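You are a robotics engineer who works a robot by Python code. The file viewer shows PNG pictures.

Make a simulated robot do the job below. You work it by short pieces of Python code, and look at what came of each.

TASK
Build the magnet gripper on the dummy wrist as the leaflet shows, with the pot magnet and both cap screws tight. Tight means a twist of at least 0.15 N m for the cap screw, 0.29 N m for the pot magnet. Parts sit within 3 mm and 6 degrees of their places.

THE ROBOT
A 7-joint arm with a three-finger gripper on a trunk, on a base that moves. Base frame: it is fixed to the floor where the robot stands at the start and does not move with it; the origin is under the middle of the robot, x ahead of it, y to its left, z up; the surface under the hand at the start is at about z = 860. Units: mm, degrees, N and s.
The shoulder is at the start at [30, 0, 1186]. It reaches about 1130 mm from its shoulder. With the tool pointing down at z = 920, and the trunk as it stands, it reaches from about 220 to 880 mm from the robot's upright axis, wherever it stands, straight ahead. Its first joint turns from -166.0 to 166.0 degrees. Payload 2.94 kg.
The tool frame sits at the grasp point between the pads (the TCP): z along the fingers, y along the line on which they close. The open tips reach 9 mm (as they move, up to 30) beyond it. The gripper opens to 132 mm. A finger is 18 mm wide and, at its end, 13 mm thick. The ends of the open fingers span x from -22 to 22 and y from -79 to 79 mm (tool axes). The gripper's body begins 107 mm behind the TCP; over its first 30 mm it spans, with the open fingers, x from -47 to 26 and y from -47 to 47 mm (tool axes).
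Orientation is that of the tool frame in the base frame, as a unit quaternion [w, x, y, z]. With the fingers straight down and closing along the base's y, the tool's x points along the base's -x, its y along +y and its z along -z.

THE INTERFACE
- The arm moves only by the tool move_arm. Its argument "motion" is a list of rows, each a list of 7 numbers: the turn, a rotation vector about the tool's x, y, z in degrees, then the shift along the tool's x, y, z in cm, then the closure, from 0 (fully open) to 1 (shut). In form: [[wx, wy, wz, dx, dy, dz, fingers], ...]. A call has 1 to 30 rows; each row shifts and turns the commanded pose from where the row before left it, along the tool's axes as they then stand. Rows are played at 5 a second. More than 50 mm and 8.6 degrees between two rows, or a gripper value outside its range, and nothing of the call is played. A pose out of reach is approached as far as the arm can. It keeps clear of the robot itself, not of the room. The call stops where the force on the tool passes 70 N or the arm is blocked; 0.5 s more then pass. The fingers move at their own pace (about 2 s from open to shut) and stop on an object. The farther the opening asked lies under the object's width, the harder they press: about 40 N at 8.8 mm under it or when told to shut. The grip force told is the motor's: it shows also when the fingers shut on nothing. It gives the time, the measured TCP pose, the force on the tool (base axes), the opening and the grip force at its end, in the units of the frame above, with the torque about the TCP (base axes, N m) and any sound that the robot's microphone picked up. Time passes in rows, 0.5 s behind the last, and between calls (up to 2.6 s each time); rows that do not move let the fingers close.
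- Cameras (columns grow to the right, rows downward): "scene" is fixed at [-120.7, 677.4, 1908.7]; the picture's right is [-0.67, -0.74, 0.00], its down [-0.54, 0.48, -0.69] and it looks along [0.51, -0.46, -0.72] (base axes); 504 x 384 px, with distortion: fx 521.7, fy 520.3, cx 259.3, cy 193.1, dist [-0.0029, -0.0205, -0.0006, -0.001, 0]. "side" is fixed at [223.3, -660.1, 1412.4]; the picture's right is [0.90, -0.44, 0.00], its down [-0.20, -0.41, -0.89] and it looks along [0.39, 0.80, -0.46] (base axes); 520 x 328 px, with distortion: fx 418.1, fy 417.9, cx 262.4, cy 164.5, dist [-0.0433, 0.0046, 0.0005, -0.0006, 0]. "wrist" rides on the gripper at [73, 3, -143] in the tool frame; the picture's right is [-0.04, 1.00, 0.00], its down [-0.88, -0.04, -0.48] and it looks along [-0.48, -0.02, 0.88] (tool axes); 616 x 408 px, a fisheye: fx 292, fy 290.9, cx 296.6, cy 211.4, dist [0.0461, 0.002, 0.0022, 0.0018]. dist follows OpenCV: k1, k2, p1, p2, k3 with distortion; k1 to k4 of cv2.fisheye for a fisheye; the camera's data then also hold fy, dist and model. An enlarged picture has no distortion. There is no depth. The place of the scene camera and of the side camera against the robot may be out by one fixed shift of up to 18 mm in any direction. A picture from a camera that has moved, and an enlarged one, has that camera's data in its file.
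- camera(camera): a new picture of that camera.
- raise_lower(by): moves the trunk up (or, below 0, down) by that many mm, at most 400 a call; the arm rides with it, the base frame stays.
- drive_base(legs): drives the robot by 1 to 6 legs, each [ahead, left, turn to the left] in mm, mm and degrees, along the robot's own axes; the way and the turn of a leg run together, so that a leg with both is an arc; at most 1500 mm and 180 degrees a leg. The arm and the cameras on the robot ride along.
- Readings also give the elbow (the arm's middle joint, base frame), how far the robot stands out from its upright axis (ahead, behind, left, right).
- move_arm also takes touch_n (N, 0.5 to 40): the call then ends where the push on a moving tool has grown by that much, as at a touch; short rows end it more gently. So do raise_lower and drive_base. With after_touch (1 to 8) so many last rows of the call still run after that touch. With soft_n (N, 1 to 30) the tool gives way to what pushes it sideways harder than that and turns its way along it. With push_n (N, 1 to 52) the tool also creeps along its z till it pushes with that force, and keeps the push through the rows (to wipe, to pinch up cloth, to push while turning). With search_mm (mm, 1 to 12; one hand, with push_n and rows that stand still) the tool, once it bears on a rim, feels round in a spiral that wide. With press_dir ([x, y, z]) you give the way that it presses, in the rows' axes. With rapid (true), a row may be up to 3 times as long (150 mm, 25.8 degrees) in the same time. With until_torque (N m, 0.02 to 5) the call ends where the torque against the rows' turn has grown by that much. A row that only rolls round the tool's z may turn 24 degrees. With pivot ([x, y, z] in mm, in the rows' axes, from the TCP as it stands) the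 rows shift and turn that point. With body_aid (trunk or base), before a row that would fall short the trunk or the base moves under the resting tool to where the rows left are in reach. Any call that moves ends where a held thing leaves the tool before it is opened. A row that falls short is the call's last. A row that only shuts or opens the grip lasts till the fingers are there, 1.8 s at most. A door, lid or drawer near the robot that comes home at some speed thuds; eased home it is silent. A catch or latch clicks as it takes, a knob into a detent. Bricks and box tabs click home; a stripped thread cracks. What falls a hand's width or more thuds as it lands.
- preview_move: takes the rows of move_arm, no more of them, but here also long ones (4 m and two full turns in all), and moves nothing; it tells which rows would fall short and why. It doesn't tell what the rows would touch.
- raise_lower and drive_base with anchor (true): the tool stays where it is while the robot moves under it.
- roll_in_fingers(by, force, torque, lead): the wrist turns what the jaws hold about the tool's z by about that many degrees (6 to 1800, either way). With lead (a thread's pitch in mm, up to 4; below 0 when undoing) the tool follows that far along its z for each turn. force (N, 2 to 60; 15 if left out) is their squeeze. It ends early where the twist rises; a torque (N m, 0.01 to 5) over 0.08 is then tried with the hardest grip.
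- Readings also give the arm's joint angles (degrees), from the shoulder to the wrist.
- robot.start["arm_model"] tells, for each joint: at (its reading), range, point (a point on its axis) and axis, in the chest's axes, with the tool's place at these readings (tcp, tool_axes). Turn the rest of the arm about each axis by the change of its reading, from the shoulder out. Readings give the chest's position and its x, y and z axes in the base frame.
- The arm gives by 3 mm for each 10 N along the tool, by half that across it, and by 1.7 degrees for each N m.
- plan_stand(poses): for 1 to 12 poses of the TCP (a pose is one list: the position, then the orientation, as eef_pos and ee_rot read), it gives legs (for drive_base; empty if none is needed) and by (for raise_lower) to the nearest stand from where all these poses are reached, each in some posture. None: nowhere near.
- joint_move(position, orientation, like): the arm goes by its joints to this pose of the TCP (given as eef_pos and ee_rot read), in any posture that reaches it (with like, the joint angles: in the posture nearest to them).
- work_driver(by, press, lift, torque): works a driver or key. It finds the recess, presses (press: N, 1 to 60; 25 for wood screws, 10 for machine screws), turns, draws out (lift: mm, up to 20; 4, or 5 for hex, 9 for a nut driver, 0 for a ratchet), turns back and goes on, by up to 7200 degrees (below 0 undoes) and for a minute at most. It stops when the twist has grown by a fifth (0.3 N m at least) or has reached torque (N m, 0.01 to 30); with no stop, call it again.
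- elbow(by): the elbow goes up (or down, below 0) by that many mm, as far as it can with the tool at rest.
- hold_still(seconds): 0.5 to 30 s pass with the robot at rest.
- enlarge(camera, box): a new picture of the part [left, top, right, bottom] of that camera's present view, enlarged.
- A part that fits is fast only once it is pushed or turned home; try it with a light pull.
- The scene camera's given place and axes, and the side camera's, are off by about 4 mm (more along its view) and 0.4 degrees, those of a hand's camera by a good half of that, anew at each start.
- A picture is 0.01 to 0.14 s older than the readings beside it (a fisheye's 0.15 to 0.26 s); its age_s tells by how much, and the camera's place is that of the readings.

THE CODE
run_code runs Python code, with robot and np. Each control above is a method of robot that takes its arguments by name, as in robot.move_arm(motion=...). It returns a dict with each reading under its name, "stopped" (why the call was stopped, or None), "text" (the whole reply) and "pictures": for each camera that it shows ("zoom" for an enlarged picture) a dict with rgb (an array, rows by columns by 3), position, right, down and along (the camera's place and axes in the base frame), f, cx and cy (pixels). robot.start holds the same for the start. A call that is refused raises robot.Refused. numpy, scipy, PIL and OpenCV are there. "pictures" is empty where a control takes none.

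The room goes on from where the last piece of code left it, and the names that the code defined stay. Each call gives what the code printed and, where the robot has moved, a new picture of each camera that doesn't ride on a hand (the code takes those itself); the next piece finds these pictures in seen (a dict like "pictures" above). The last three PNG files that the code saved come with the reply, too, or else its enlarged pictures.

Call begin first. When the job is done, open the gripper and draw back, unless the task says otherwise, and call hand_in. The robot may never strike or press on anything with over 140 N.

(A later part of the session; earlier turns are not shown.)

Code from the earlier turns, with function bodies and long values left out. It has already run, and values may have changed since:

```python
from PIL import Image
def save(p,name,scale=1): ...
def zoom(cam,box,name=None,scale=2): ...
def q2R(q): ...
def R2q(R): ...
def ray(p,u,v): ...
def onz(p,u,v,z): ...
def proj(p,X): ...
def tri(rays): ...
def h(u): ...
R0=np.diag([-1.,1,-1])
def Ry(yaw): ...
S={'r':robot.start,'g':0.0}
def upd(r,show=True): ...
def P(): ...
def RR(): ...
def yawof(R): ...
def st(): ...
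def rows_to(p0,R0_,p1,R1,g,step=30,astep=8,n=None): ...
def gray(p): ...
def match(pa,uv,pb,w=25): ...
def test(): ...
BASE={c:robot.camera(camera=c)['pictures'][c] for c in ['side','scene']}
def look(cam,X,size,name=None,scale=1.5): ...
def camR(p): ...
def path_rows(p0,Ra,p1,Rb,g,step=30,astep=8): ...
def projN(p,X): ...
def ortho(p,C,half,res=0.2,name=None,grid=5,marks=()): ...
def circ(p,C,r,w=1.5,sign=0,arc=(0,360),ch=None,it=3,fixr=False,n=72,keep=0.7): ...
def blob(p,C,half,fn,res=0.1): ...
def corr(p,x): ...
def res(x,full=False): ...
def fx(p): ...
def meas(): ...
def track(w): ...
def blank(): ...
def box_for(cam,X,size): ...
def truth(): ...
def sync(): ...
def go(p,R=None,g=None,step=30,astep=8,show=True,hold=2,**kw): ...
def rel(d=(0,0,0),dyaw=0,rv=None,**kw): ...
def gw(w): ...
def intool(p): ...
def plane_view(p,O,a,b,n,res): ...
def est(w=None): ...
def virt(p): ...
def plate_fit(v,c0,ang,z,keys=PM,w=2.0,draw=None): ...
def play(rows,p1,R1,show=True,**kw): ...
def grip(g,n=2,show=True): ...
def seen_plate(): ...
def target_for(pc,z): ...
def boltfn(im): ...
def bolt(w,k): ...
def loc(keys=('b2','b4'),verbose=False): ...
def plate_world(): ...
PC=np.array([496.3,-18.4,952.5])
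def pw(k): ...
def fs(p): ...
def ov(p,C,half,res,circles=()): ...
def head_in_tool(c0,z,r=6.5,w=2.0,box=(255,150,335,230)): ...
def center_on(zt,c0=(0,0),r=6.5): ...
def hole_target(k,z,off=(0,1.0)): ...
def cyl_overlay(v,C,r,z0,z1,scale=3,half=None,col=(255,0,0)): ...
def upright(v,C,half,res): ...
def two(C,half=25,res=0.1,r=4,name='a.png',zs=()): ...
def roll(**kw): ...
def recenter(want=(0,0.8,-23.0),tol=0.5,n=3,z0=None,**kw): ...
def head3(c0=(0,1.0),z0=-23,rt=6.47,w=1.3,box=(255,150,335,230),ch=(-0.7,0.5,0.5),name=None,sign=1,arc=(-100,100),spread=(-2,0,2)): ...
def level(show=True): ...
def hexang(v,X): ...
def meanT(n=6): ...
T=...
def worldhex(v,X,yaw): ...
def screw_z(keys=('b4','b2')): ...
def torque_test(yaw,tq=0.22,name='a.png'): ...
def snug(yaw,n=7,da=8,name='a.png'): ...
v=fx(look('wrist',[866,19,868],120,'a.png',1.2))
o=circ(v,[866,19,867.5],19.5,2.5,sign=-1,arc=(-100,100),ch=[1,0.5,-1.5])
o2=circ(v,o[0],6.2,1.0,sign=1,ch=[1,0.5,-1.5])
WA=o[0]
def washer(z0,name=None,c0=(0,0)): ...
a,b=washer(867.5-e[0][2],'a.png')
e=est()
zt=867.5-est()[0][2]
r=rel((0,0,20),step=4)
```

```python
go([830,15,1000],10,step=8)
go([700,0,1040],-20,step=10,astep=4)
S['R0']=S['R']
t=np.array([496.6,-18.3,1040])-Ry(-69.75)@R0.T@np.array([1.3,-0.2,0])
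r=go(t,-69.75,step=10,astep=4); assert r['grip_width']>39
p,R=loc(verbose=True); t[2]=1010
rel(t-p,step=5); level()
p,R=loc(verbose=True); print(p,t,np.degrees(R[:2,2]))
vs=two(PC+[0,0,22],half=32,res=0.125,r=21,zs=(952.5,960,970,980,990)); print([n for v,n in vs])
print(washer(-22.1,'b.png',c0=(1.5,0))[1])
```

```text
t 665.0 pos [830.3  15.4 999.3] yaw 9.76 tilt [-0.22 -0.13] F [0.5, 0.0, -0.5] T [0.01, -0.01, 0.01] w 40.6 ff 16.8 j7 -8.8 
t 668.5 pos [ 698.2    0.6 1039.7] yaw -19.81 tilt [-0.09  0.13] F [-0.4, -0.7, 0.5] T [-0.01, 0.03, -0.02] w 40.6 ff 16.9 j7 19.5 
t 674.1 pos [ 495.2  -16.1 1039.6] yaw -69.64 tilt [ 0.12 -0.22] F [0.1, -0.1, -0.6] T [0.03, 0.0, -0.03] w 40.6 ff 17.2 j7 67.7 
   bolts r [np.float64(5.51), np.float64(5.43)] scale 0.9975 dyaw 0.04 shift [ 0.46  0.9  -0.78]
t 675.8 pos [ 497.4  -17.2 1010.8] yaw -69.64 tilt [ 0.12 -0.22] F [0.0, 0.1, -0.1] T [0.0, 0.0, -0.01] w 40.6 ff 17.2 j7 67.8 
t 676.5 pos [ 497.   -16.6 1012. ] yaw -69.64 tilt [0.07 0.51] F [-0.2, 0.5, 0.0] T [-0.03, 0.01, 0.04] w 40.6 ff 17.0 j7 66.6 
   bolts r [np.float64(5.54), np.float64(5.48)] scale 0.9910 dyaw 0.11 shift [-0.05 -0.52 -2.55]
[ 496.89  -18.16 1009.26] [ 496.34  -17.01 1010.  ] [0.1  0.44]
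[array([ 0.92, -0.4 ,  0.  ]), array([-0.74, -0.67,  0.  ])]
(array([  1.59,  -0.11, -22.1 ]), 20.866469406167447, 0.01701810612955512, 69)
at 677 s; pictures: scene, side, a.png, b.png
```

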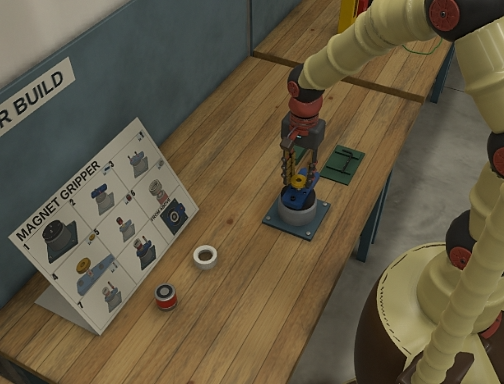

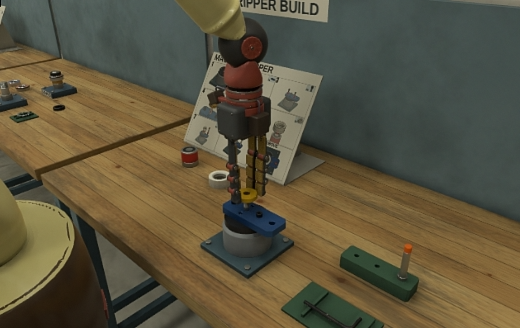

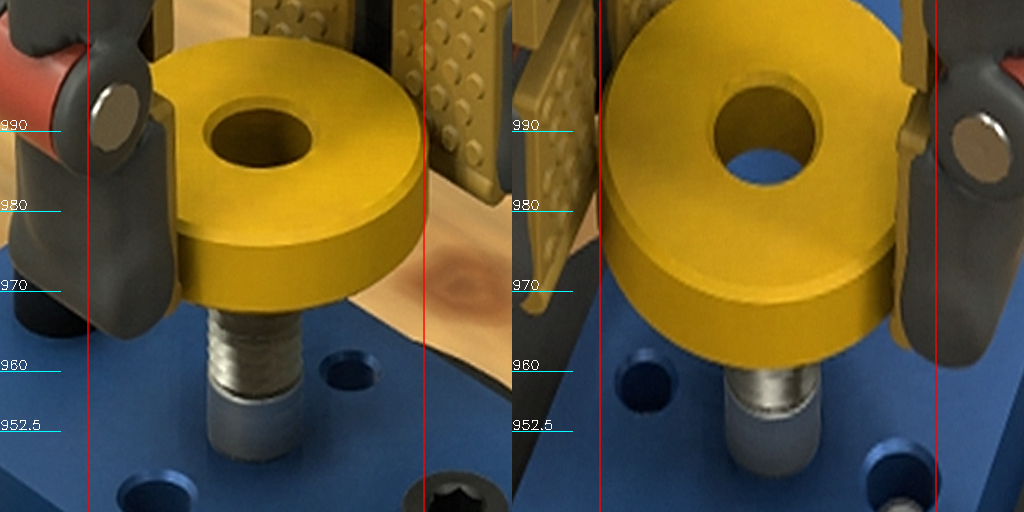

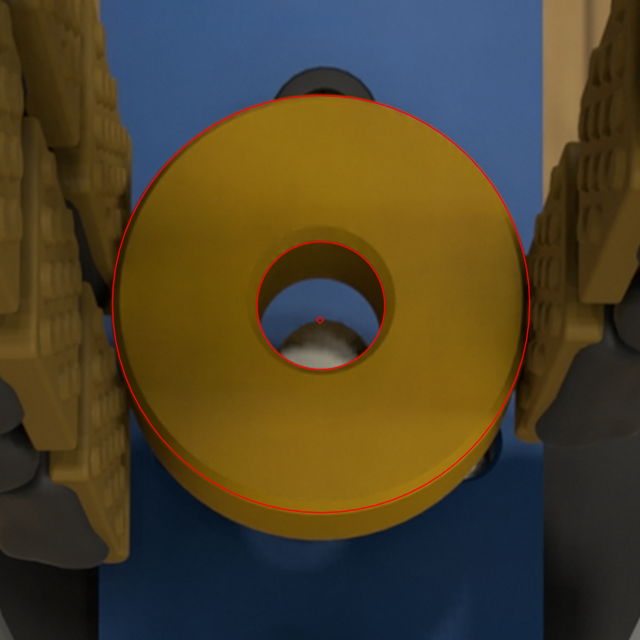

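```python
r=rel((-1.0,-0.3,-4),step=1,touch_n=4)
if not r['stopped']: r=rel((0,0,-28),step=1,touch_n=4)
r=upd(robot.hold_still(seconds=0.6)); print(r.get('mean force'))
p,R=loc(verbose=True); print(p)
vs=two(PC+[0,0,12],half=32,res=0.125,r=21,zs=(952.5,960,970,980))
```

```text
t 678.0 pos [ 496.7  -15.2 1006.7] yaw -69.64 tilt [0.07 0.51] F [-0.3, -0.2, 0.0] T [-0.03, 0.04, 0.04] w 40.6 ff 16.8 j7 66.7 
t 679.5 pos [ 497.8  -16.3 1006.4] yaw -69.64 tilt [-0.09  0.48] F [0.2, -0.8, -0.4] T [0.03, -0.03, 0.02] w 40.6 ff 17.1 j7 66.7 STOP: stopped in row 5: the force on the tool changed by as much as was asked; the commanded pose now lies on the row's line, as far along as the tool got
t 680.1 pos [ 497.6  -16.3 1006.4] yaw -69.64 tilt [0.07 0.51] F [0.6, 0.0, -0.5] T [-0.01, 0.01, 0.0] w 40.6 ff 16.9 j7 66.7 
[0.17, 0.07, -0.16]
   bolts r [np.float64(5.52), np.float64(5.43)] scale 0.9957 dyaw 0.04 shift [ 0.83  0.3  -1.2 ]
[ 497.76  -15.72 1004.09]
at 680 s; pictures: scene, side, a.png
```

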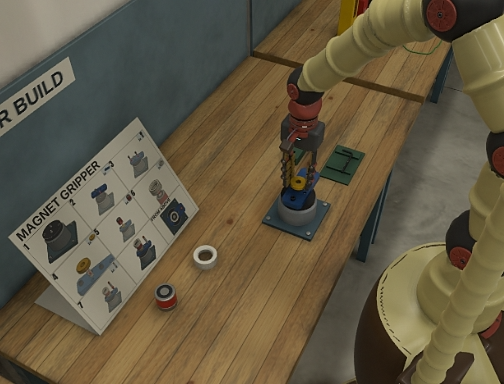

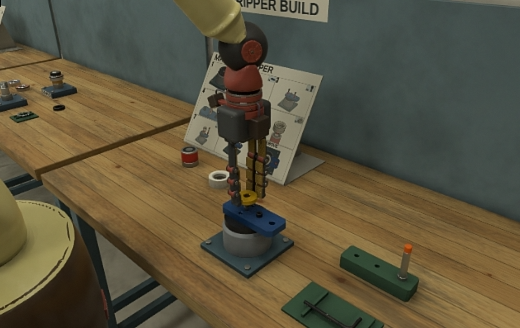

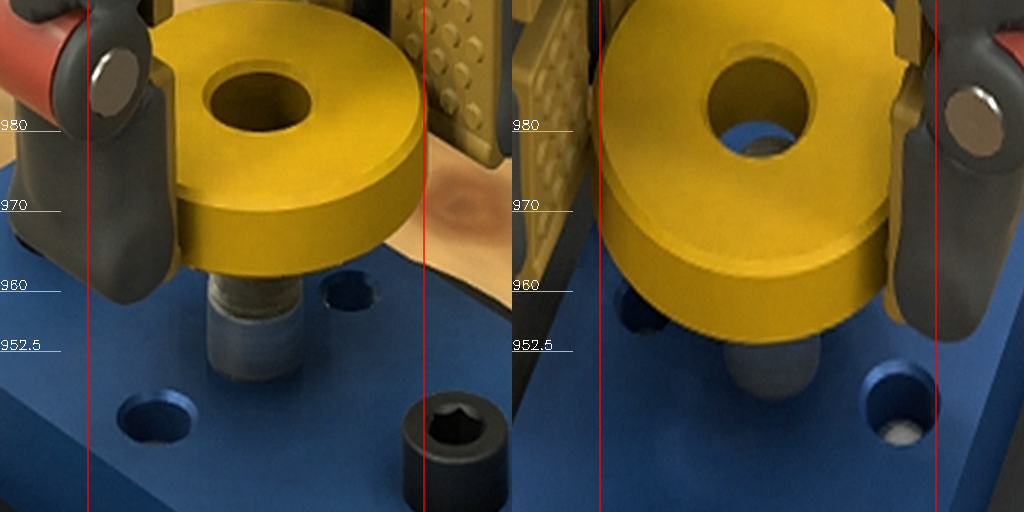

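```python
rel((-1.4,-1.3,0.5))
p,R=loc(verbose=True); print(p)
vs=two(PC+[0,0,12],half=32,res=0.125,r=21,zs=(952.5,960,970,980))
```

```text
t 680.8 pos [ 495.6  -18.4 1005.1] yaw -69.64 tilt [0.07 0.51] F [0.4, -0.3, -0.8] T [0.01, -0.01, 0.0] w 40.6 ff 17.6 j7 66.5 
   bolts r [np.float64(5.5), np.float64(5.35)] scale 1.0003 dyaw -0.01 shift [0.35 1.36 0.08]
[ 495.16  -17.27 1004.85]
at 681 s; pictures: scene, side, a.png
```

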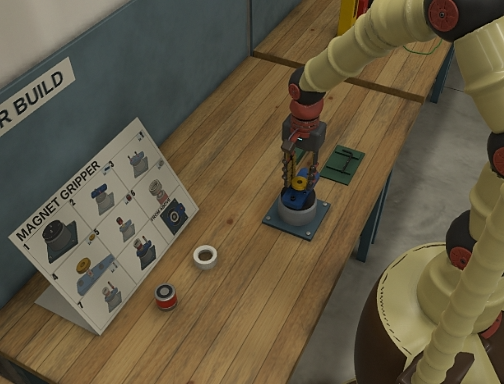

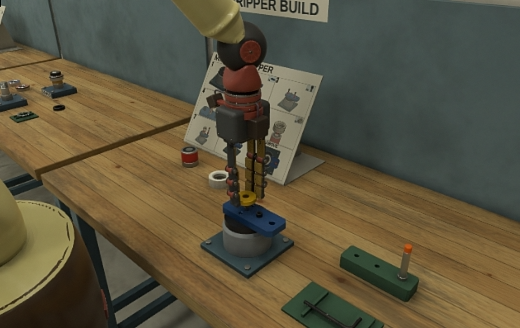

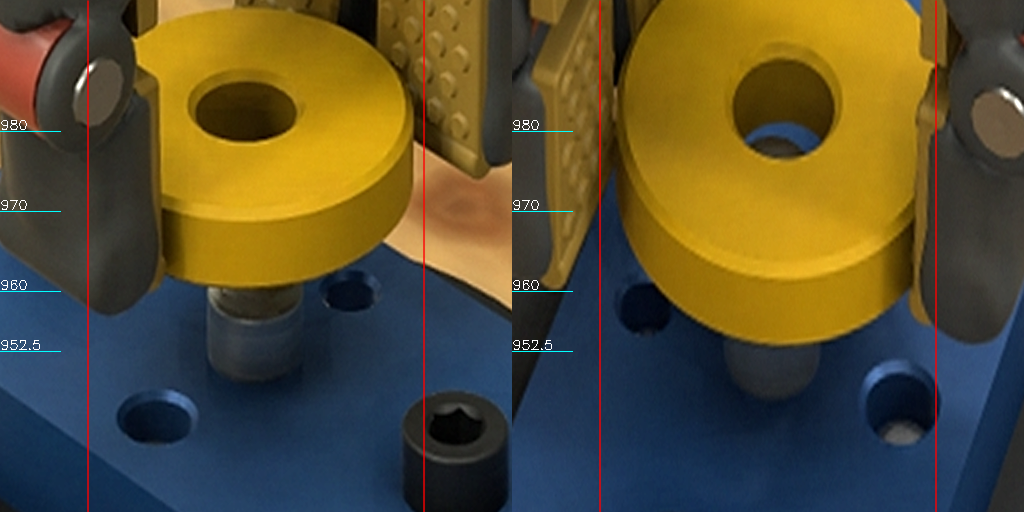

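```python
rel((0.7,0.3,0))
p,R=loc(verbose=True); print(p)
r=rel((0,0,-26),step=1,touch_n=7)
r=upd(robot.hold_still(seconds=0.6)); print(r.get('mean force'))
p,R=loc(verbose=True); print(p)
vs=two(PC+[0,0,12],half=32,res=0.125,r=21,zs=(952.5,960,970,980))
```

```text
t 681.5 pos [ 495.5  -17.2 1005.8] yaw -69.64 tilt [0.07 0.51] F [0.2, 0.5, -0.2] T [0.0, 0.02, 0.0] w 40.6 ff 16.9 j7 66.5 
   bolts r [np.float64(5.51), np.float64(5.42)] scale 0.9976 dyaw 0.10 shift [ 1.14  0.65 -0.67]
[ 495.67  -17.54 1004.83]
t 687.4 pos [496.2 -17.9 985.5] yaw -69.64 tilt [-0.12  0.22] F [0.0, 0.4, -1.6] T [0.04, 0.01, 0.01] w 40.6 ff 16.9 j7 66.6 STOP: stopped in row 26: the force on the tool changed by as much as was asked; the commanded pose now lies on the row's line, as far along as the tool got
t 688.0 pos [496.  -17.9 985.3] yaw -69.64 tilt [-0.06  0.32] F [0.5, 2.0, 0.6] T [0.01, -0.01, 0.0] w 40.6 ff 17.0 j7 66.6 
[0.01, 1.64, 0.12]
   bolts r [np.float64(5.54), np.float64(5.46)] scale 0.9924 dyaw 0.07 shift [ 0.56  1.08 -1.96]
[496.27 -17.49 982.85]
at 688 s; pictures: scene, side, a.png
```

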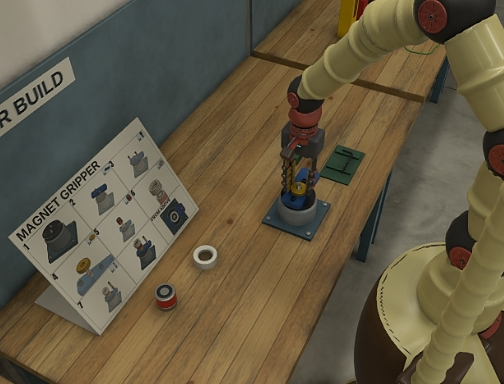

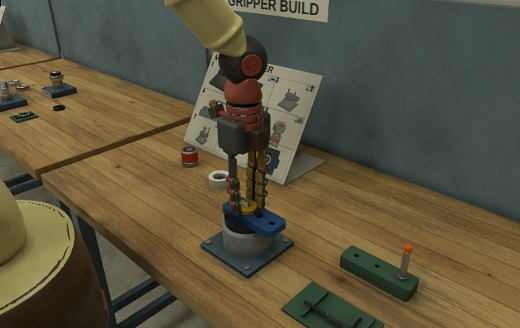

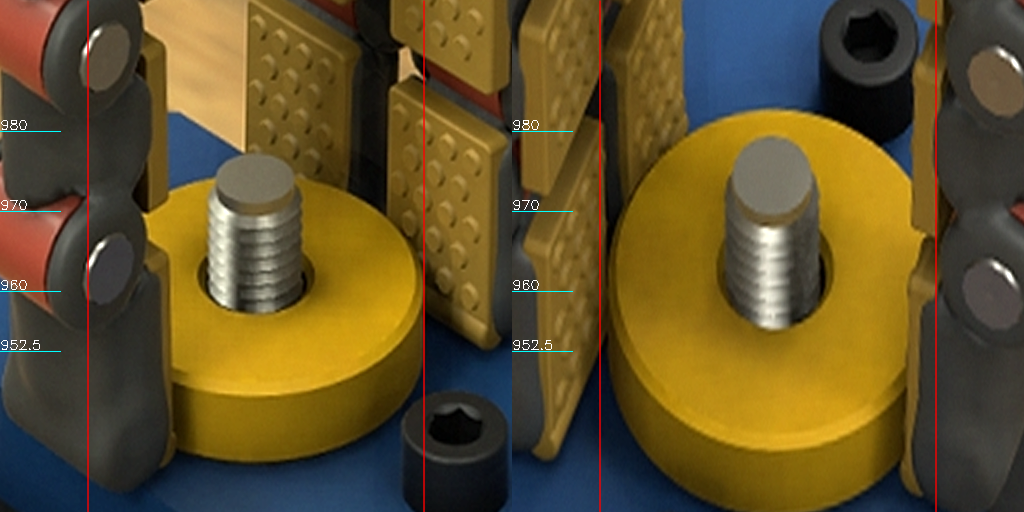

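```python
grip(gw(50),3)
rel((0,0,70),step=8)
s1=zoom('side',[172,138,242,198]); s2=zoom('scene',[145,235,225,315]); s1=dict(s1,cam='side'); s2=dict(s2,cam='scene')
MG=T('magnet top',fs(s1),(325,122),fs(s2),(308,540)); RG=T('ring top',fs(s1),(658,411),fs(s2),(696,186))
b1=fs(dict(BASE['side'],cam='side')); b2=fs(dict(BASE['scene'],cam='scene'))
for n,a,b in[('leaf bottom L',(185,141),(99,334)),('leaf bottom R',(285,184),(199,210)),('top L',(216,52),(9,237)),('top R',(324,75),(137,117))]:
    print(n,tri([ray(b1,*a),ray(b2,*b)]))
vs=two(PC+[0,0,12],half=40,res=0.16,r=21,zs=(952.5,960,970,980))
```

```text
t 689.1 pos [495.5 -17.4 984.2] yaw -69.64 tilt [-0.06  0.32] F [0.2, 0.0, -0.7] T [0.0, -0.02, 0.03] w 50.0 ff 0.0 j7 66.7 
t 691.4 pos [ 495.3  -18.1 1052. ] yaw -69.64 tilt [-0.06  0.32] F [0.2, -0.2, 0.2] T [0.02, -0.02, 0.02] w 50.0 ff 0.0 j7 66.8 
Traceback (most recent call last):
  File "code64", line 5, in <module>
    MG=T('magnet top',fs(s1),(325,122),fs(s2),(308,540)); RG=T('ring top',fs(s1),(658,411),fs(s2),(696,186))
TypeError: 'numpy.ndarray' object is not callable
at 691 s; pictures: scene, side, 793_zoom.png, 794_zoom.png
```

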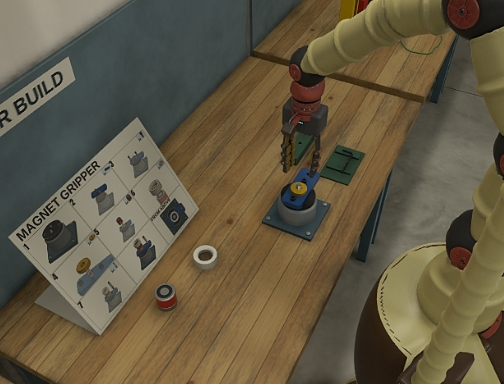

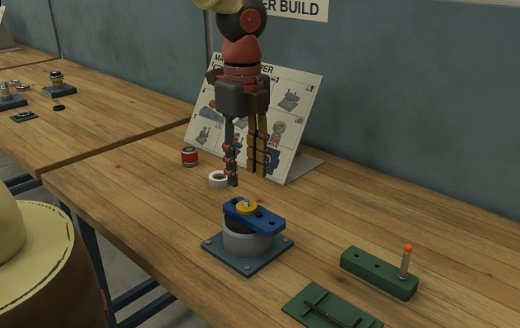

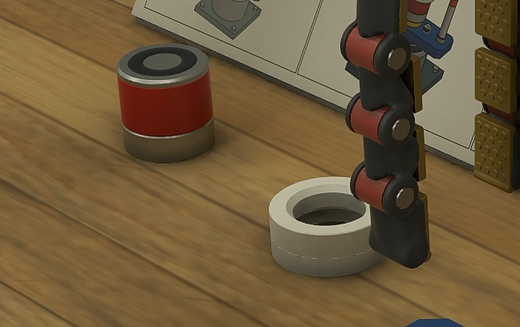

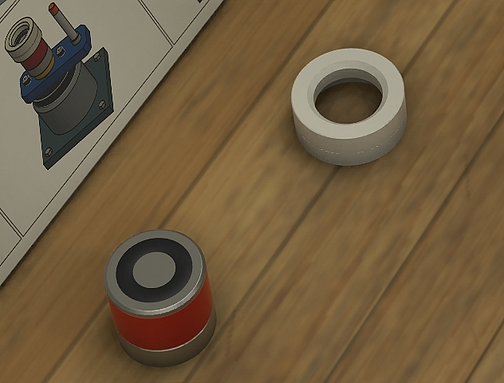

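```python
def T3(n,p1,a,p2,b):
    X,e=tri([ray(p1,h(a[0]),h(a[1])),ray(p2,h(b[0]),h(b[1]))]); print(n,X,np.round(e,1)); return X
MG=T3('magnet top',fs(s1),(325,122),fs(s2),(308,540)); RG=T3('ring top',fs(s1),(658,411),fs(s2),(696,186))
b1=fs(dict(BASE['side'],cam='side')); b2=fs(dict(BASE['scene'],cam='scene'))
for n,a,b in[('leaf bottom L',(185,141),(99,334)),('leaf bottom R',(285,184),(199,210)),('top L',(216,52),(9,237)),('top R',(324,75),(137,117))]:
    print(n,tri([ray(b1,*a),ray(b2,*b)]))
vs=two(PC+[0,0,12],half=40,res=0.16,r=21,zs=(952.5,960,970,980))
```

```text
magnet top [501.76 396.84 907.12] [0.1 0.1]
ring top [538.91 254.88 882.61] [0.1 0.1]
leaf bottom L (array([533.6 , 555.47, 862.71]), [0.7297979756778111, 0.729797975677716])
leaf bottom R (array([683.96, 166.6 , 863.88]), [3.333181962534063, 3.3331819625341974])
top L (array([ 671.47,  608.55, 1122.1 ]), [1.0589691236314702, 1.0589691236316334])
top R (array([ 821.85,  220.42, 1124.87]), [1.244793918316402, 1.2447939183161292])
at 691 s; pictures: a.png
```

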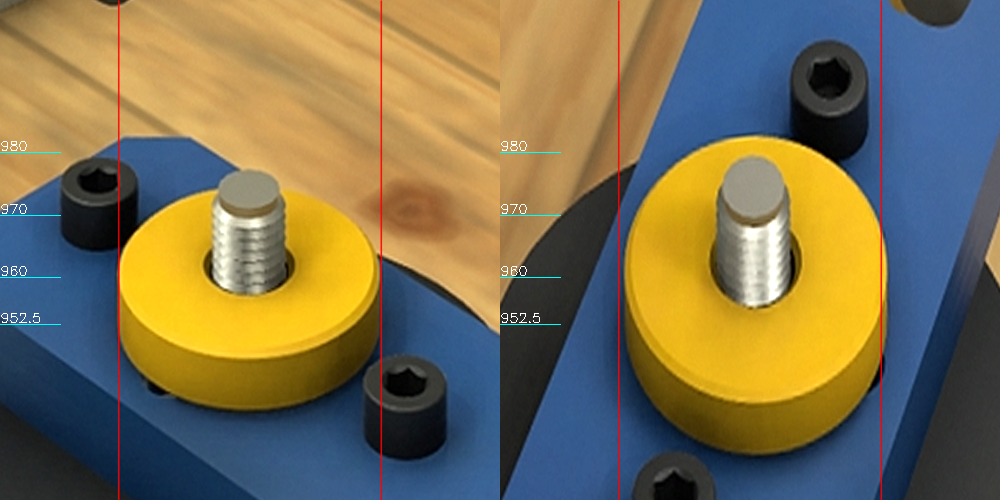

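```python
S['R']=est()[1]
go([500,200,1050],20,g=gw(70),step=25)
go([501.8,396.8,990],20,step=20); level()
v=fx(look('wrist',MG,90)); e=est(); print(e[0])
o=circ(v,MG,9.5,2.5,sign=-1); print(o)
o2=circ(v,o[0],17,2.5,sign=1); print(o2)
o3=circ(v,o[0],22,2.5,sign=1,ch=[1,0,-1],arc=(-60,100)); print(o3)
Image.fromarray(ov(v,MG,35,0.1,[(o[0],o[1]),(o2[0],o2[1]),(o3[0],o3[1])])).save('a.png')
```

```text
t 694.4 pos [ 498.4  200.4 1047.5] yaw 19.81 tilt [ 0.28 -0.3 ] F [-0.3, 0.7, -0.2] T [0.04, 0.02, 0.03] w 69.4 ff 0.0 j7 3.5 
t 697.3 pos [503.7 395.5 991.5] yaw 19.58 tilt [ 0.25 -0.07] F [-0.3, 1.1, 0.2] T [-0.02, -0.03, 0.01] w 70.0 ff 0.1 j7 20.5 
t 697.9 pos [503.  397.1 988.5] yaw 19.70 tilt [-0.04  0.23] F [-0.7, -0.2, 0.1] T [0.0, 0.03, -0.01] w 70.0 ff 0.1 j7 19.9 
[502.07 396.81 989.47]
(array([502.23, 397.29, 907.12]), 10.029807632137484, 0.0014721370197294803, 72)
(array([502.21, 397.29, 907.12]), 17.967621994129065, 0.015020465117364878, 72)
(array([501.74, 397.16, 907.12]), 23.845976776072, 0.028667243810373222, 72)
at 698 s; pictures: scene, side, a.png
```

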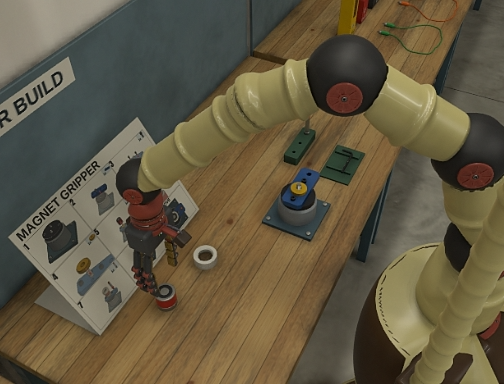

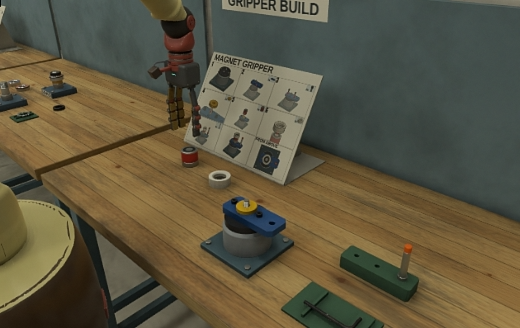

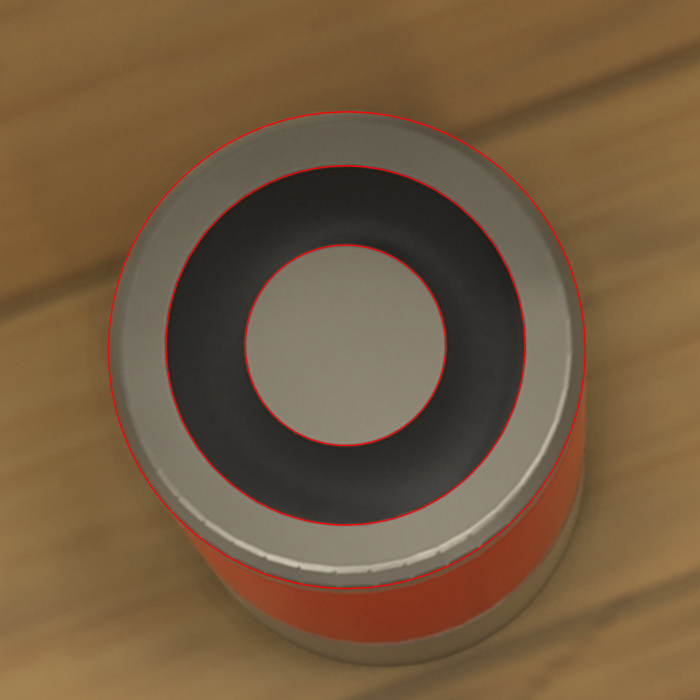

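```python
def magface(z0,c0=(0,0),name=None):
    vv=virt(zoom('wrist',(235,135,360,265)))
    o=circ(vv,[c0[0],c0[1],z0],10.03,3.5,sign=-1); o=circ(vv,o[0],o[1],0.6,sign=-1)
    o2=circ(vv,o[0],o[1]*1.792,0.8,sign=1)
    X=vv['position']+(o[0]-vv['position'])*(10.03+17.97)/(o[1]+o2[1])
    if name: Image.fromarray(ov(vv,[0,0,z0],35,0.11,[(o[0],o[1]),(o2[0],o2[1]),([0,0,z0],0.3)])).save(name)
    return X,round(o[2],3),round(o2[1]/o[1],3)
go([502.2,397.3,940],20,g=gw(62),step=10)
X=magface(-33); print(X)
rel(S['R']@R0.T@np.array([X[0][0],X[0][1],X[0][2]+1]),step=6)
X=magface(-1); print(X)
if np.hypot(*X[0][:2])>0.7: rel(S['R']@R0.T@np.array([X[0][0],X[0][1],0])*0.8); print(magface(-1))
grip(gw(50),2); r=grip(gw(36),4); print(r.get('mean force'),magface(-1))
r=rel((0,0,7),step=2); print(r.get('mean force'),magface(-1))
r=upd(robot.hold_still(seconds=3)); print(r.get('mean force'),magface(-1,name='a.png'))
look('side',S['p']+[0,0,-20],110,'b.png',1.3);
```

```text
t 699.4 pos [501.6 396.7 939.2] yaw 20.15 tilt [-0.36  0.05] F [0.7, -0.1, 0.0] T [0.0, 0.0, -0.01] w 61.8 ff 0.2 j7 19.4 
(array([  2.08,  -0.41, -31.81]), 0.0, 1.791)
t 701.2 pos [504.7 395.  906.5] yaw 20.15 tilt [-0.34 -0.06] F [0.8, -0.2, 0.3] T [0.01, 0.03, 0.01] w 61.8 ff 0.1 j7 19.3 
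(array([0.34, 0.86, 0.27]), 0.008, 1.792)
t 701.8 pos [505.1 395.3 906.3] yaw 20.15 tilt [-0.34 -0.06] F [0.1, 0.4, -0.9] T [0.02, 0.01, 0.01] w 61.8 ff 0.0 j7 19.3 
(array([ 0.26,  0.69, -0.64]), 0.002, 1.792)
t 703.0 pos [505.2 396.7 907.1] yaw 20.15 tilt [-0.45 -0.08] F [-0.4, 0.1, -0.5] T [0.05, -0.05, -0.02] w 50.0 ff 0.1 j7 19.3 
t 704.6 pos [504.8 396.7 907.3] yaw 20.15 tilt [-0.45 -0.08] F [-0.4, 2.0, 1.3] T [-0.01, -0.02, 0.01] w 47.2 ff 40.1 j7 19.2 
[-0.55, 1.47, 0.28] (array([-0.16, -0.18, -0.9 ]), 0.015, 1.792)
t 706.1 pos [503.6 397.4 915.4] yaw 20.28 tilt [-0.34 -0.06] F [0.2, -0.4, -4.5] T [-0.02, 0.0, 0.01] w 47.2 ff 40.0 j7 19.4 
[0.39, 0.07, -4.56] (array([-0.17, -0.19, -0.91]), 0.001, 1.792)
t 709.1 pos [503.5 397.3 915.1] yaw 20.28 tilt [-0.34 -0.06] F [0.0, -0.4, -4.9] T [0.04, 0.0, -0.01] w 47.2 ff 40.2 j7 19.4 
[0.05, 0.01, -5.1] (array([-0.16, -0.18, -0.91]), 0.008, 1.792)
at 709 s; pictures: scene, side, a.png, b.png
```

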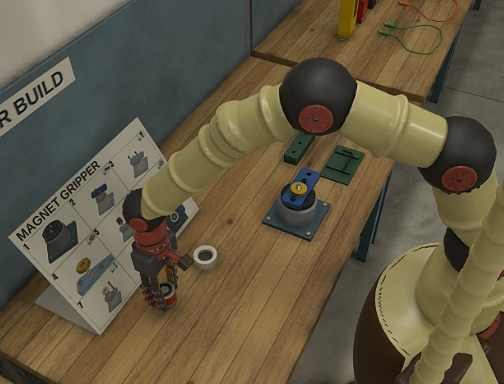

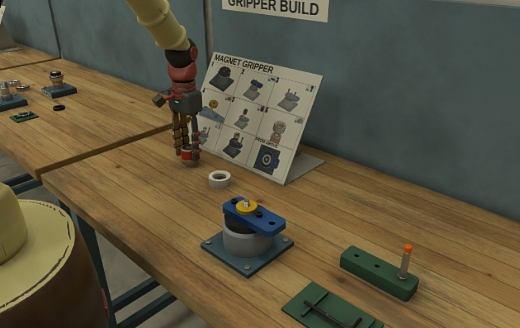

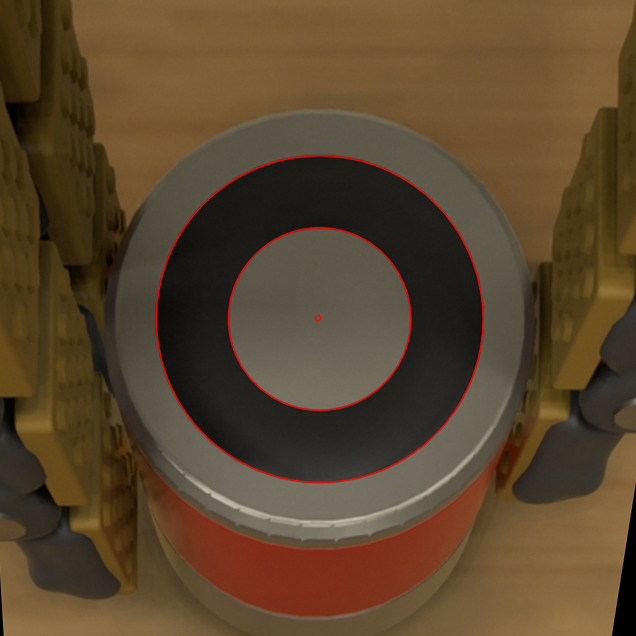

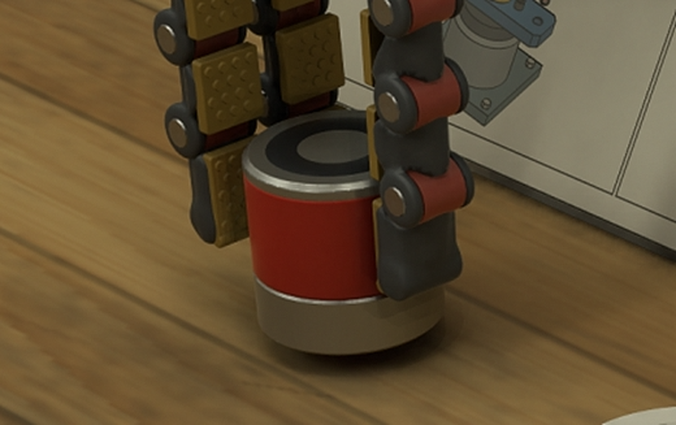

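```python
def chk():
    X=magface(-1)[0]; print('   face',X,S['r'].get('mean force')); assert abs(X[2]+0.9)<0.8
rel((0,0,40),step=5); chk()
go([500,330,1050],step=7); chk()
go([497,150,1050],step=8); chk()
go([496.8,-18.2,1050],20,step=8); chk()
level()
p,R=loc(('b1','b2'),verbose=True); t=np.array([496.6,-18.3,1028])
rel(t-p,step=4)
p,R=loc(('b1','b2'),verbose=True); print(p,np.degrees(R[:2,2]))
vs=two(PC+[0,0,28],half=36,res=0.14,r=24,zs=(952.5,961.5,970,980,990,1000))
```

```text
t 711.1 pos [503.  398.7 954.6] yaw 20.28 tilt [-0.34 -0.06] F [-1.0, 1.2, -5.4] T [0.0, 0.05, 0.01] w 47.2 ff 39.7 j7 19.5 
   face [-0.18 -0.18 -0.9 ] [0.27, -0.4, -4.59]
t 715.1 pos [ 500.6  332.5 1048.8] yaw 20.28 tilt [-0.34 -0.06] F [0.4, 0.4, -4.9] T [0.0, 0.03, 0.0] w 47.2 ff 39.9 j7 14.7 
   face [-0.17 -0.18 -0.9 ] [-0.16, -0.08, -4.69]
t 720.3 pos [ 498.5  152.4 1050.6] yaw 20.28 tilt [-0.34 -0.06] F [-0.5, -0.7, -5.4] T [0.04, 0.02, 0.02] w 47.2 ff 39.7 j7 -2.6 
   face [-0.18 -0.18 -0.88] [0.16, -0.3, -4.95]
t 725.3 pos [ 499.   -17.7 1049.5] yaw 20.28 tilt [-0.34 -0.06] F [1.0, -0.8, -5.5] T [-0.01, 0.0, 0.01] w 47.2 ff 40.2 j7 -22.4 
   face [-0.18 -0.19 -0.89] [0.16, -0.15, -5.36]
t 725.9 pos [ 499.1  -16.4 1049.8] yaw 20.17 tilt [ 0.47 -0.03] F [0.1, -0.5, -5.6] T [0.03, -0.01, -0.01] w 47.2 ff 39.9 j7 -22.4 
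   bolts r [np.float64(5.45), np.float64(5.43)] scale 0.9975 dyaw 0.01 shift [ 1.95  0.52 -0.79]
t 727.6 pos [ 497.1  -17.3 1029.7] yaw 20.17 tilt [ 0.36 -0.05] F [0.1, 0.0, -6.2] T [0.03, 0.0, 0.01] w 47.2 ff 40.1 j7 -22.5 
   bolts r [np.float64(5.39), np.float64(5.39)] scale 1.0042 dyaw -0.01 shift [ 1.48 -0.76  1.27]
[ 497.51  -17.75 1030.13] [ 0.3  -0.01]
at 728 s; pictures: scene, side, a.png
```

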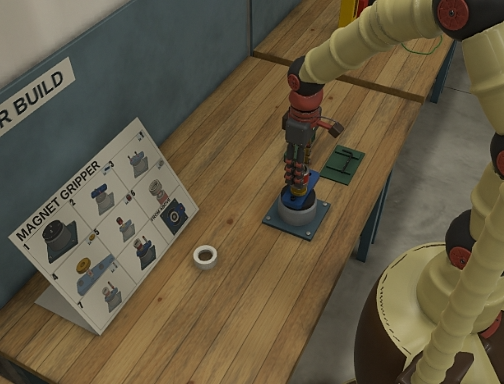

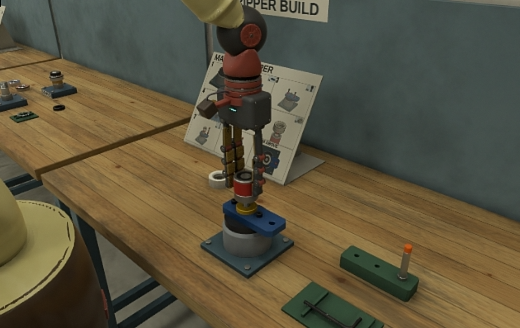

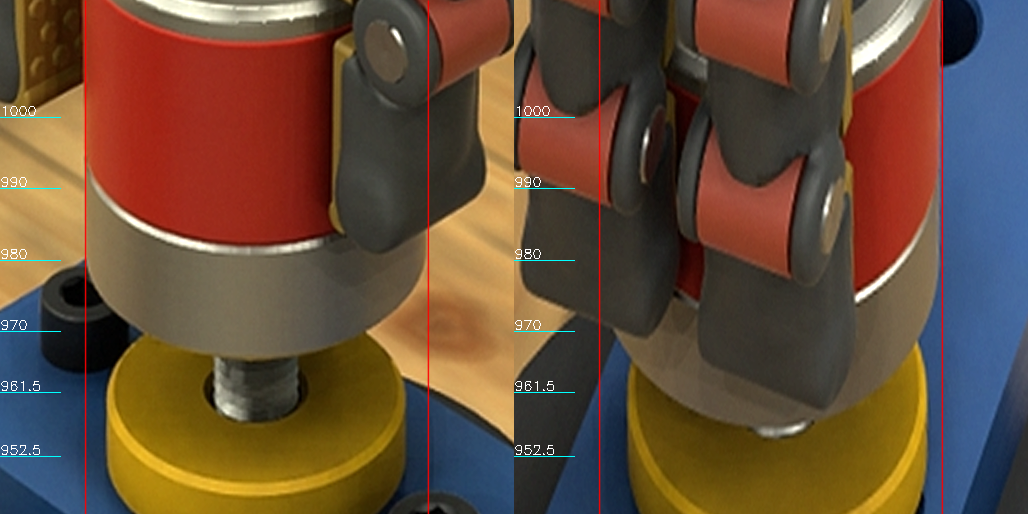

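```python
rel((-0.5,-0.6,-3),step=1.5)
p,R=loc(('b1','b2'),verbose=True); print(p)
r=rel((0,0,-12),step=0.7,touch_n=7)
r=upd(robot.hold_still(seconds=0.6)); print(r.get('mean force'),r['torque'])
p,R=loc(('b1','b2'),verbose=True); print(p,np.degrees(R[:2,2]),magface(-1))
vs=two(PC+[0,0,28],half=36,res=0.14,r=24,zs=(952.5,961.5,970,980,990,1000))
```

```text
t 728.7 pos [ 497.   -19.5 1026.8] yaw 20.17 tilt [ 0.36 -0.05] F [0.1, 0.7, -4.9] T [-0.01, -0.03, -0.02] w 47.2 ff 40.0 j7 -22.6 
   bolts r [np.float64(5.43), np.float64(5.43)] scale 0.9966 dyaw -0.03 shift [ 0.82  1.91 -1.02]
[ 496.82  -18.38 1025.36]
t 732.7 pos [ 496.9  -18.6 1019.4] yaw 20.17 tilt [0.34 0.06] F [2.4, 2.5, -4.1] T [0.08, -0.02, 0.01] w 47.2 ff 39.9 j7 -22.9 STOP: stopped in row 17: the force on the tool changed by as much as was asked; the commanded pose now lies on the row's line, as far along as the tool got
t 733.3 pos [ 496.8  -18.7 1019.4] yaw 20.17 tilt [0.34 0.06] F [2.7, 4.2, -3.6] T [0.06, 0.01, -0.01] w 47.2 ff 40.1 j7 -23.0 
[2.89, 3.42, -4.1] [0.06, 0.01, -0.01]
   bolts r [np.float64(5.41), np.float64(5.4)] scale 1.0007 dyaw 0.10 shift [-0.21  0.89  0.19]
[ 496.51  -18.23 1017.93] [0.35 0.04] (array([ 0.4 , -0.24, -1.45]), 0.015, 1.791)
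at 733 s; pictures: scene, side, a.png
```

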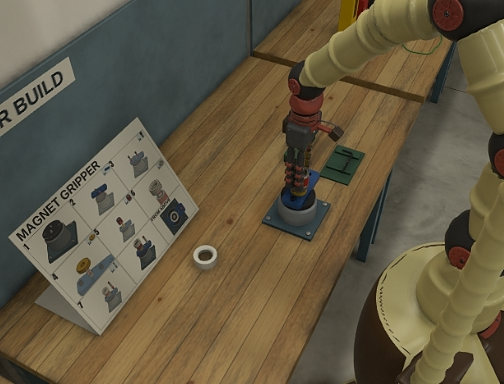

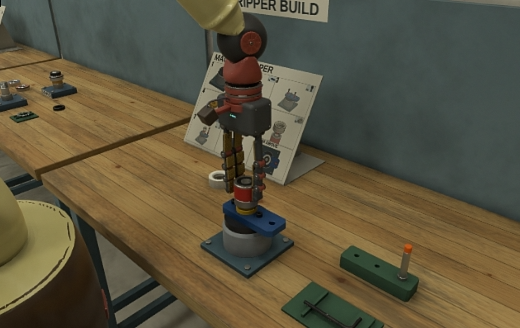

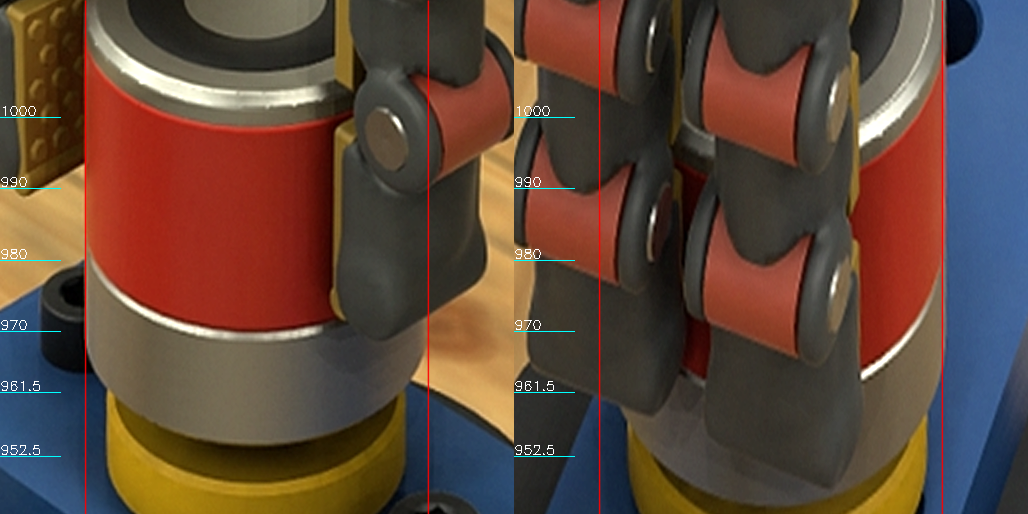

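```python
r=rel((0.4,0.5,-1.5),step=1); print(r.get('mean force'))
for i in range(2):
    r=rel((0,0,-0.41),dyaw=-85,astep=8,until_torque=0.25); print(r.get('mean force'))
    if r['stopped']: break
r=rel((0,0,3),step=1); print('pull',r.get('mean force'))
r=rel((0,0,-2),step=1); print('back',r.get('mean force'))
print(magface(-1))
vs=two(PC+[0,0,28],half=36,res=0.14,r=24,zs=(952.5,961.5,970,980,990,1000))
```

```text
t 734.1 pos [ 496.8  -18.6 1019.4] yaw 20.17 tilt [0.34 0.06] F [2.2, -1.3, -2.2] T [0.1, 0.0, -0.01] w 47.2 ff 39.6 j7 -22.7 
[2.06, -0.76, -2.08]
t 736.7 pos [ 496.8  -18.4 1019. ] yaw -64.52 tilt [ 0.19 -0.12] F [-0.7, 0.9, 1.6] T [-0.12, 0.12, 0.05] w 47.2 ff 40.3 j7 62.5 
None
t 739.2 pos [ 496.5  -17.4 1017.9] yaw -149.87 tilt [-0.14  0.08] F [-2.3, -0.3, -0.8] T [0.02, -0.08, 0.04] w 47.2 ff 40.2 j7 147.4 
None
t 740.2 pos [ 496.5  -17.4 1017.9] yaw -149.87 tilt [0. 0.] F [-1.6, -0.4, -8.0] T [-0.01, -0.08, -0.1] w 47.2 ff 40.1 j7 147.5 
pull [-1.53, -0.41, -6.98]
t 741.1 pos [ 496.5  -17.3 1017.9] yaw -149.87 tilt [0. 0.] F [1.0, -1.3, -1.6] T [0.01, -0.05, -0.04] w 47.2 ff 40.5 j7 147.5 
back [0.23, -1.34, -2.98]
(array([ 0.25, -0.23, -1.33]), 0.016, 1.791)
at 741 s; pictures: scene, side, a.png
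```

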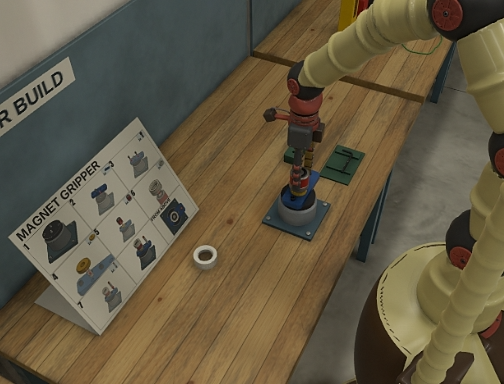

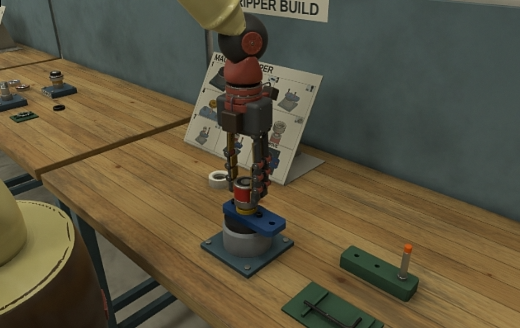

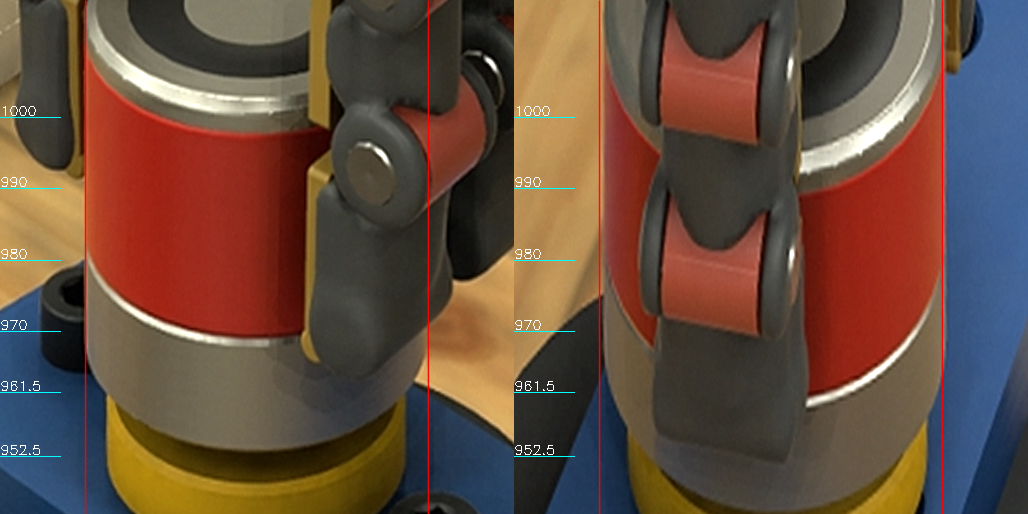

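```python
grip(gw(57),3); S['p']=est()[0]; S['R']=est()[1]
go(S['p'],0)
for i in range(2):
    X=magface(-1)[0]; print(X)
    if np.hypot(X[0],X[1])<0.6: break
    rel(S['R']@R0.T@np.array([X[0],X[1],0])*0.8,show=False)
go(S['p'],80)
r=roll(by=1080,force=20,lead=1.75,torque=0.45)
print(magface(-1))
vs=two(PC+[0,0,28],half=36,res=0.14,r=24,zs=(952.5,961.5,970,980,990,1000))
```

```text
t 742.3 pos [ 496.4  -18.4 1016.5] yaw -149.73 tilt [0.11 0.03] F [0.1, -0.2, -0.6] T [0.0, 0.0, 0.01] w 56.7 ff 0.0 j7 147.3 
t 746.6 pos [ 498.7  -19.  1019. ] yaw 0.00 tilt [-0.11  0.11] F [0.0, -0.4, 0.4] T [0.04, 0.01, 0.01] w 56.7 ff 0.1 j7 -2.5 
[-0.74  0.19 -1.11]
[-0.33 -0.67 -1.24]
t 750.7 pos [ 497.1  -17.2 1019. ] yaw 79.86 tilt [-0.18 -0.15] F [0.6, -0.1, -0.3] T [0.02, 0.01, -0.01] w 56.7 ff 0.0 j7 -82.2 
t 813.9 pos [ 497.1  -18.9 1013.7] yaw -100.55 tilt [-0.16  0.01] F [-0.1, -0.3, 0.1] T [-0.02, 0.02, -0.04] w 70.3 ff 0.0 j7 98.2 
  >> ['mean force: [-0.43, -0.02, -0.51]', 'fingers rolled: 1080.0', 'strokes: 7']
(array([-0.4 , -0.55, -2.76]), 0.016, 1.789)
at 814 s; pictures: scene, side, a.png
```

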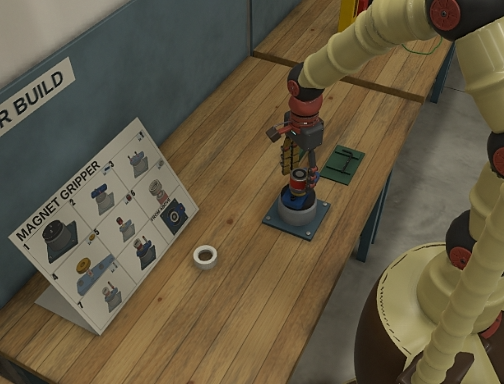

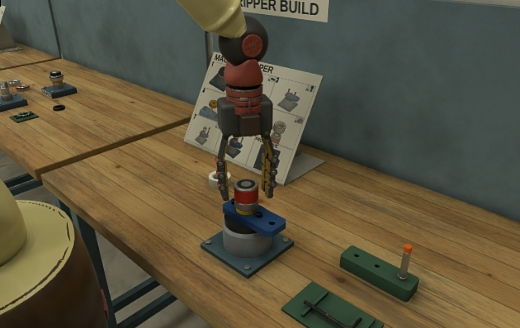

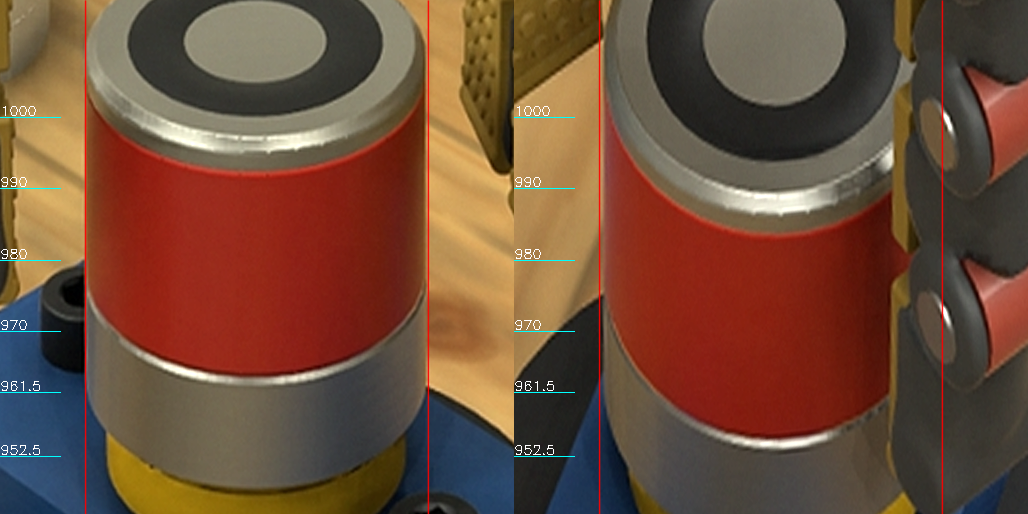

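```python
S['R']=est()[1]; S['g']=gw(58)
go(S['p']+[0,0,-1],0)
for i in range(2):
    X=magface(-1)[0]; print(X)
    if np.hypot(X[0],X[1])<0.6: break
    rel(S['R']@R0.T@np.array([X[0],X[1],0])*0.8,show=False)
go(S['p'],80)
r=roll(by=720,force=20,lead=1.75,torque=0.45)
print(magface(-1))
vs=two(PC+[0,0,28],half=36,res=0.14,r=24,zs=(952.5,961.5,970,980,990,1000))
```

```text
t 817.3 pos [ 496.3  -18.6 1012.5] yaw 0.23 tilt [-0.11 -0.  ] F [0.1, 1.1, 0.0] T [0.04, 0.01, 0.0] w 57.5 ff 0.1 j7 -2.6 
[ 0.45 -0.01 -0.79]
t 820.1 pos [ 496.5  -18.5 1011.5] yaw 80.34 tilt [0. 0.] F [0.2, 0.2, 0.7] T [0.0, -0.03, 0.0] w 57.5 ff 0.1 j7 -82.9 
t 836.3 pos [ 495.4  -17.9 1012.1] yaw -88.38 tilt [-0.16  0.16] F [-0.4, 0.8, 0.7] T [0.0, 0.03, -0.01] w 70.3 ff 0.0 j7 85.7 STOP: the twist at the wrist rose to the torque asked for
  >> ['mean force: [0.03, 0.74, -0.18]', 'fingers rolled: 182.0', 'strokes: 3', 'stopped: the twist at the wrist rose to the torque asked for']
(array([-0.57,  0.35, -1.26]), 0.015, 1.789)
at 836 s; pictures: scene, side, a.png
```

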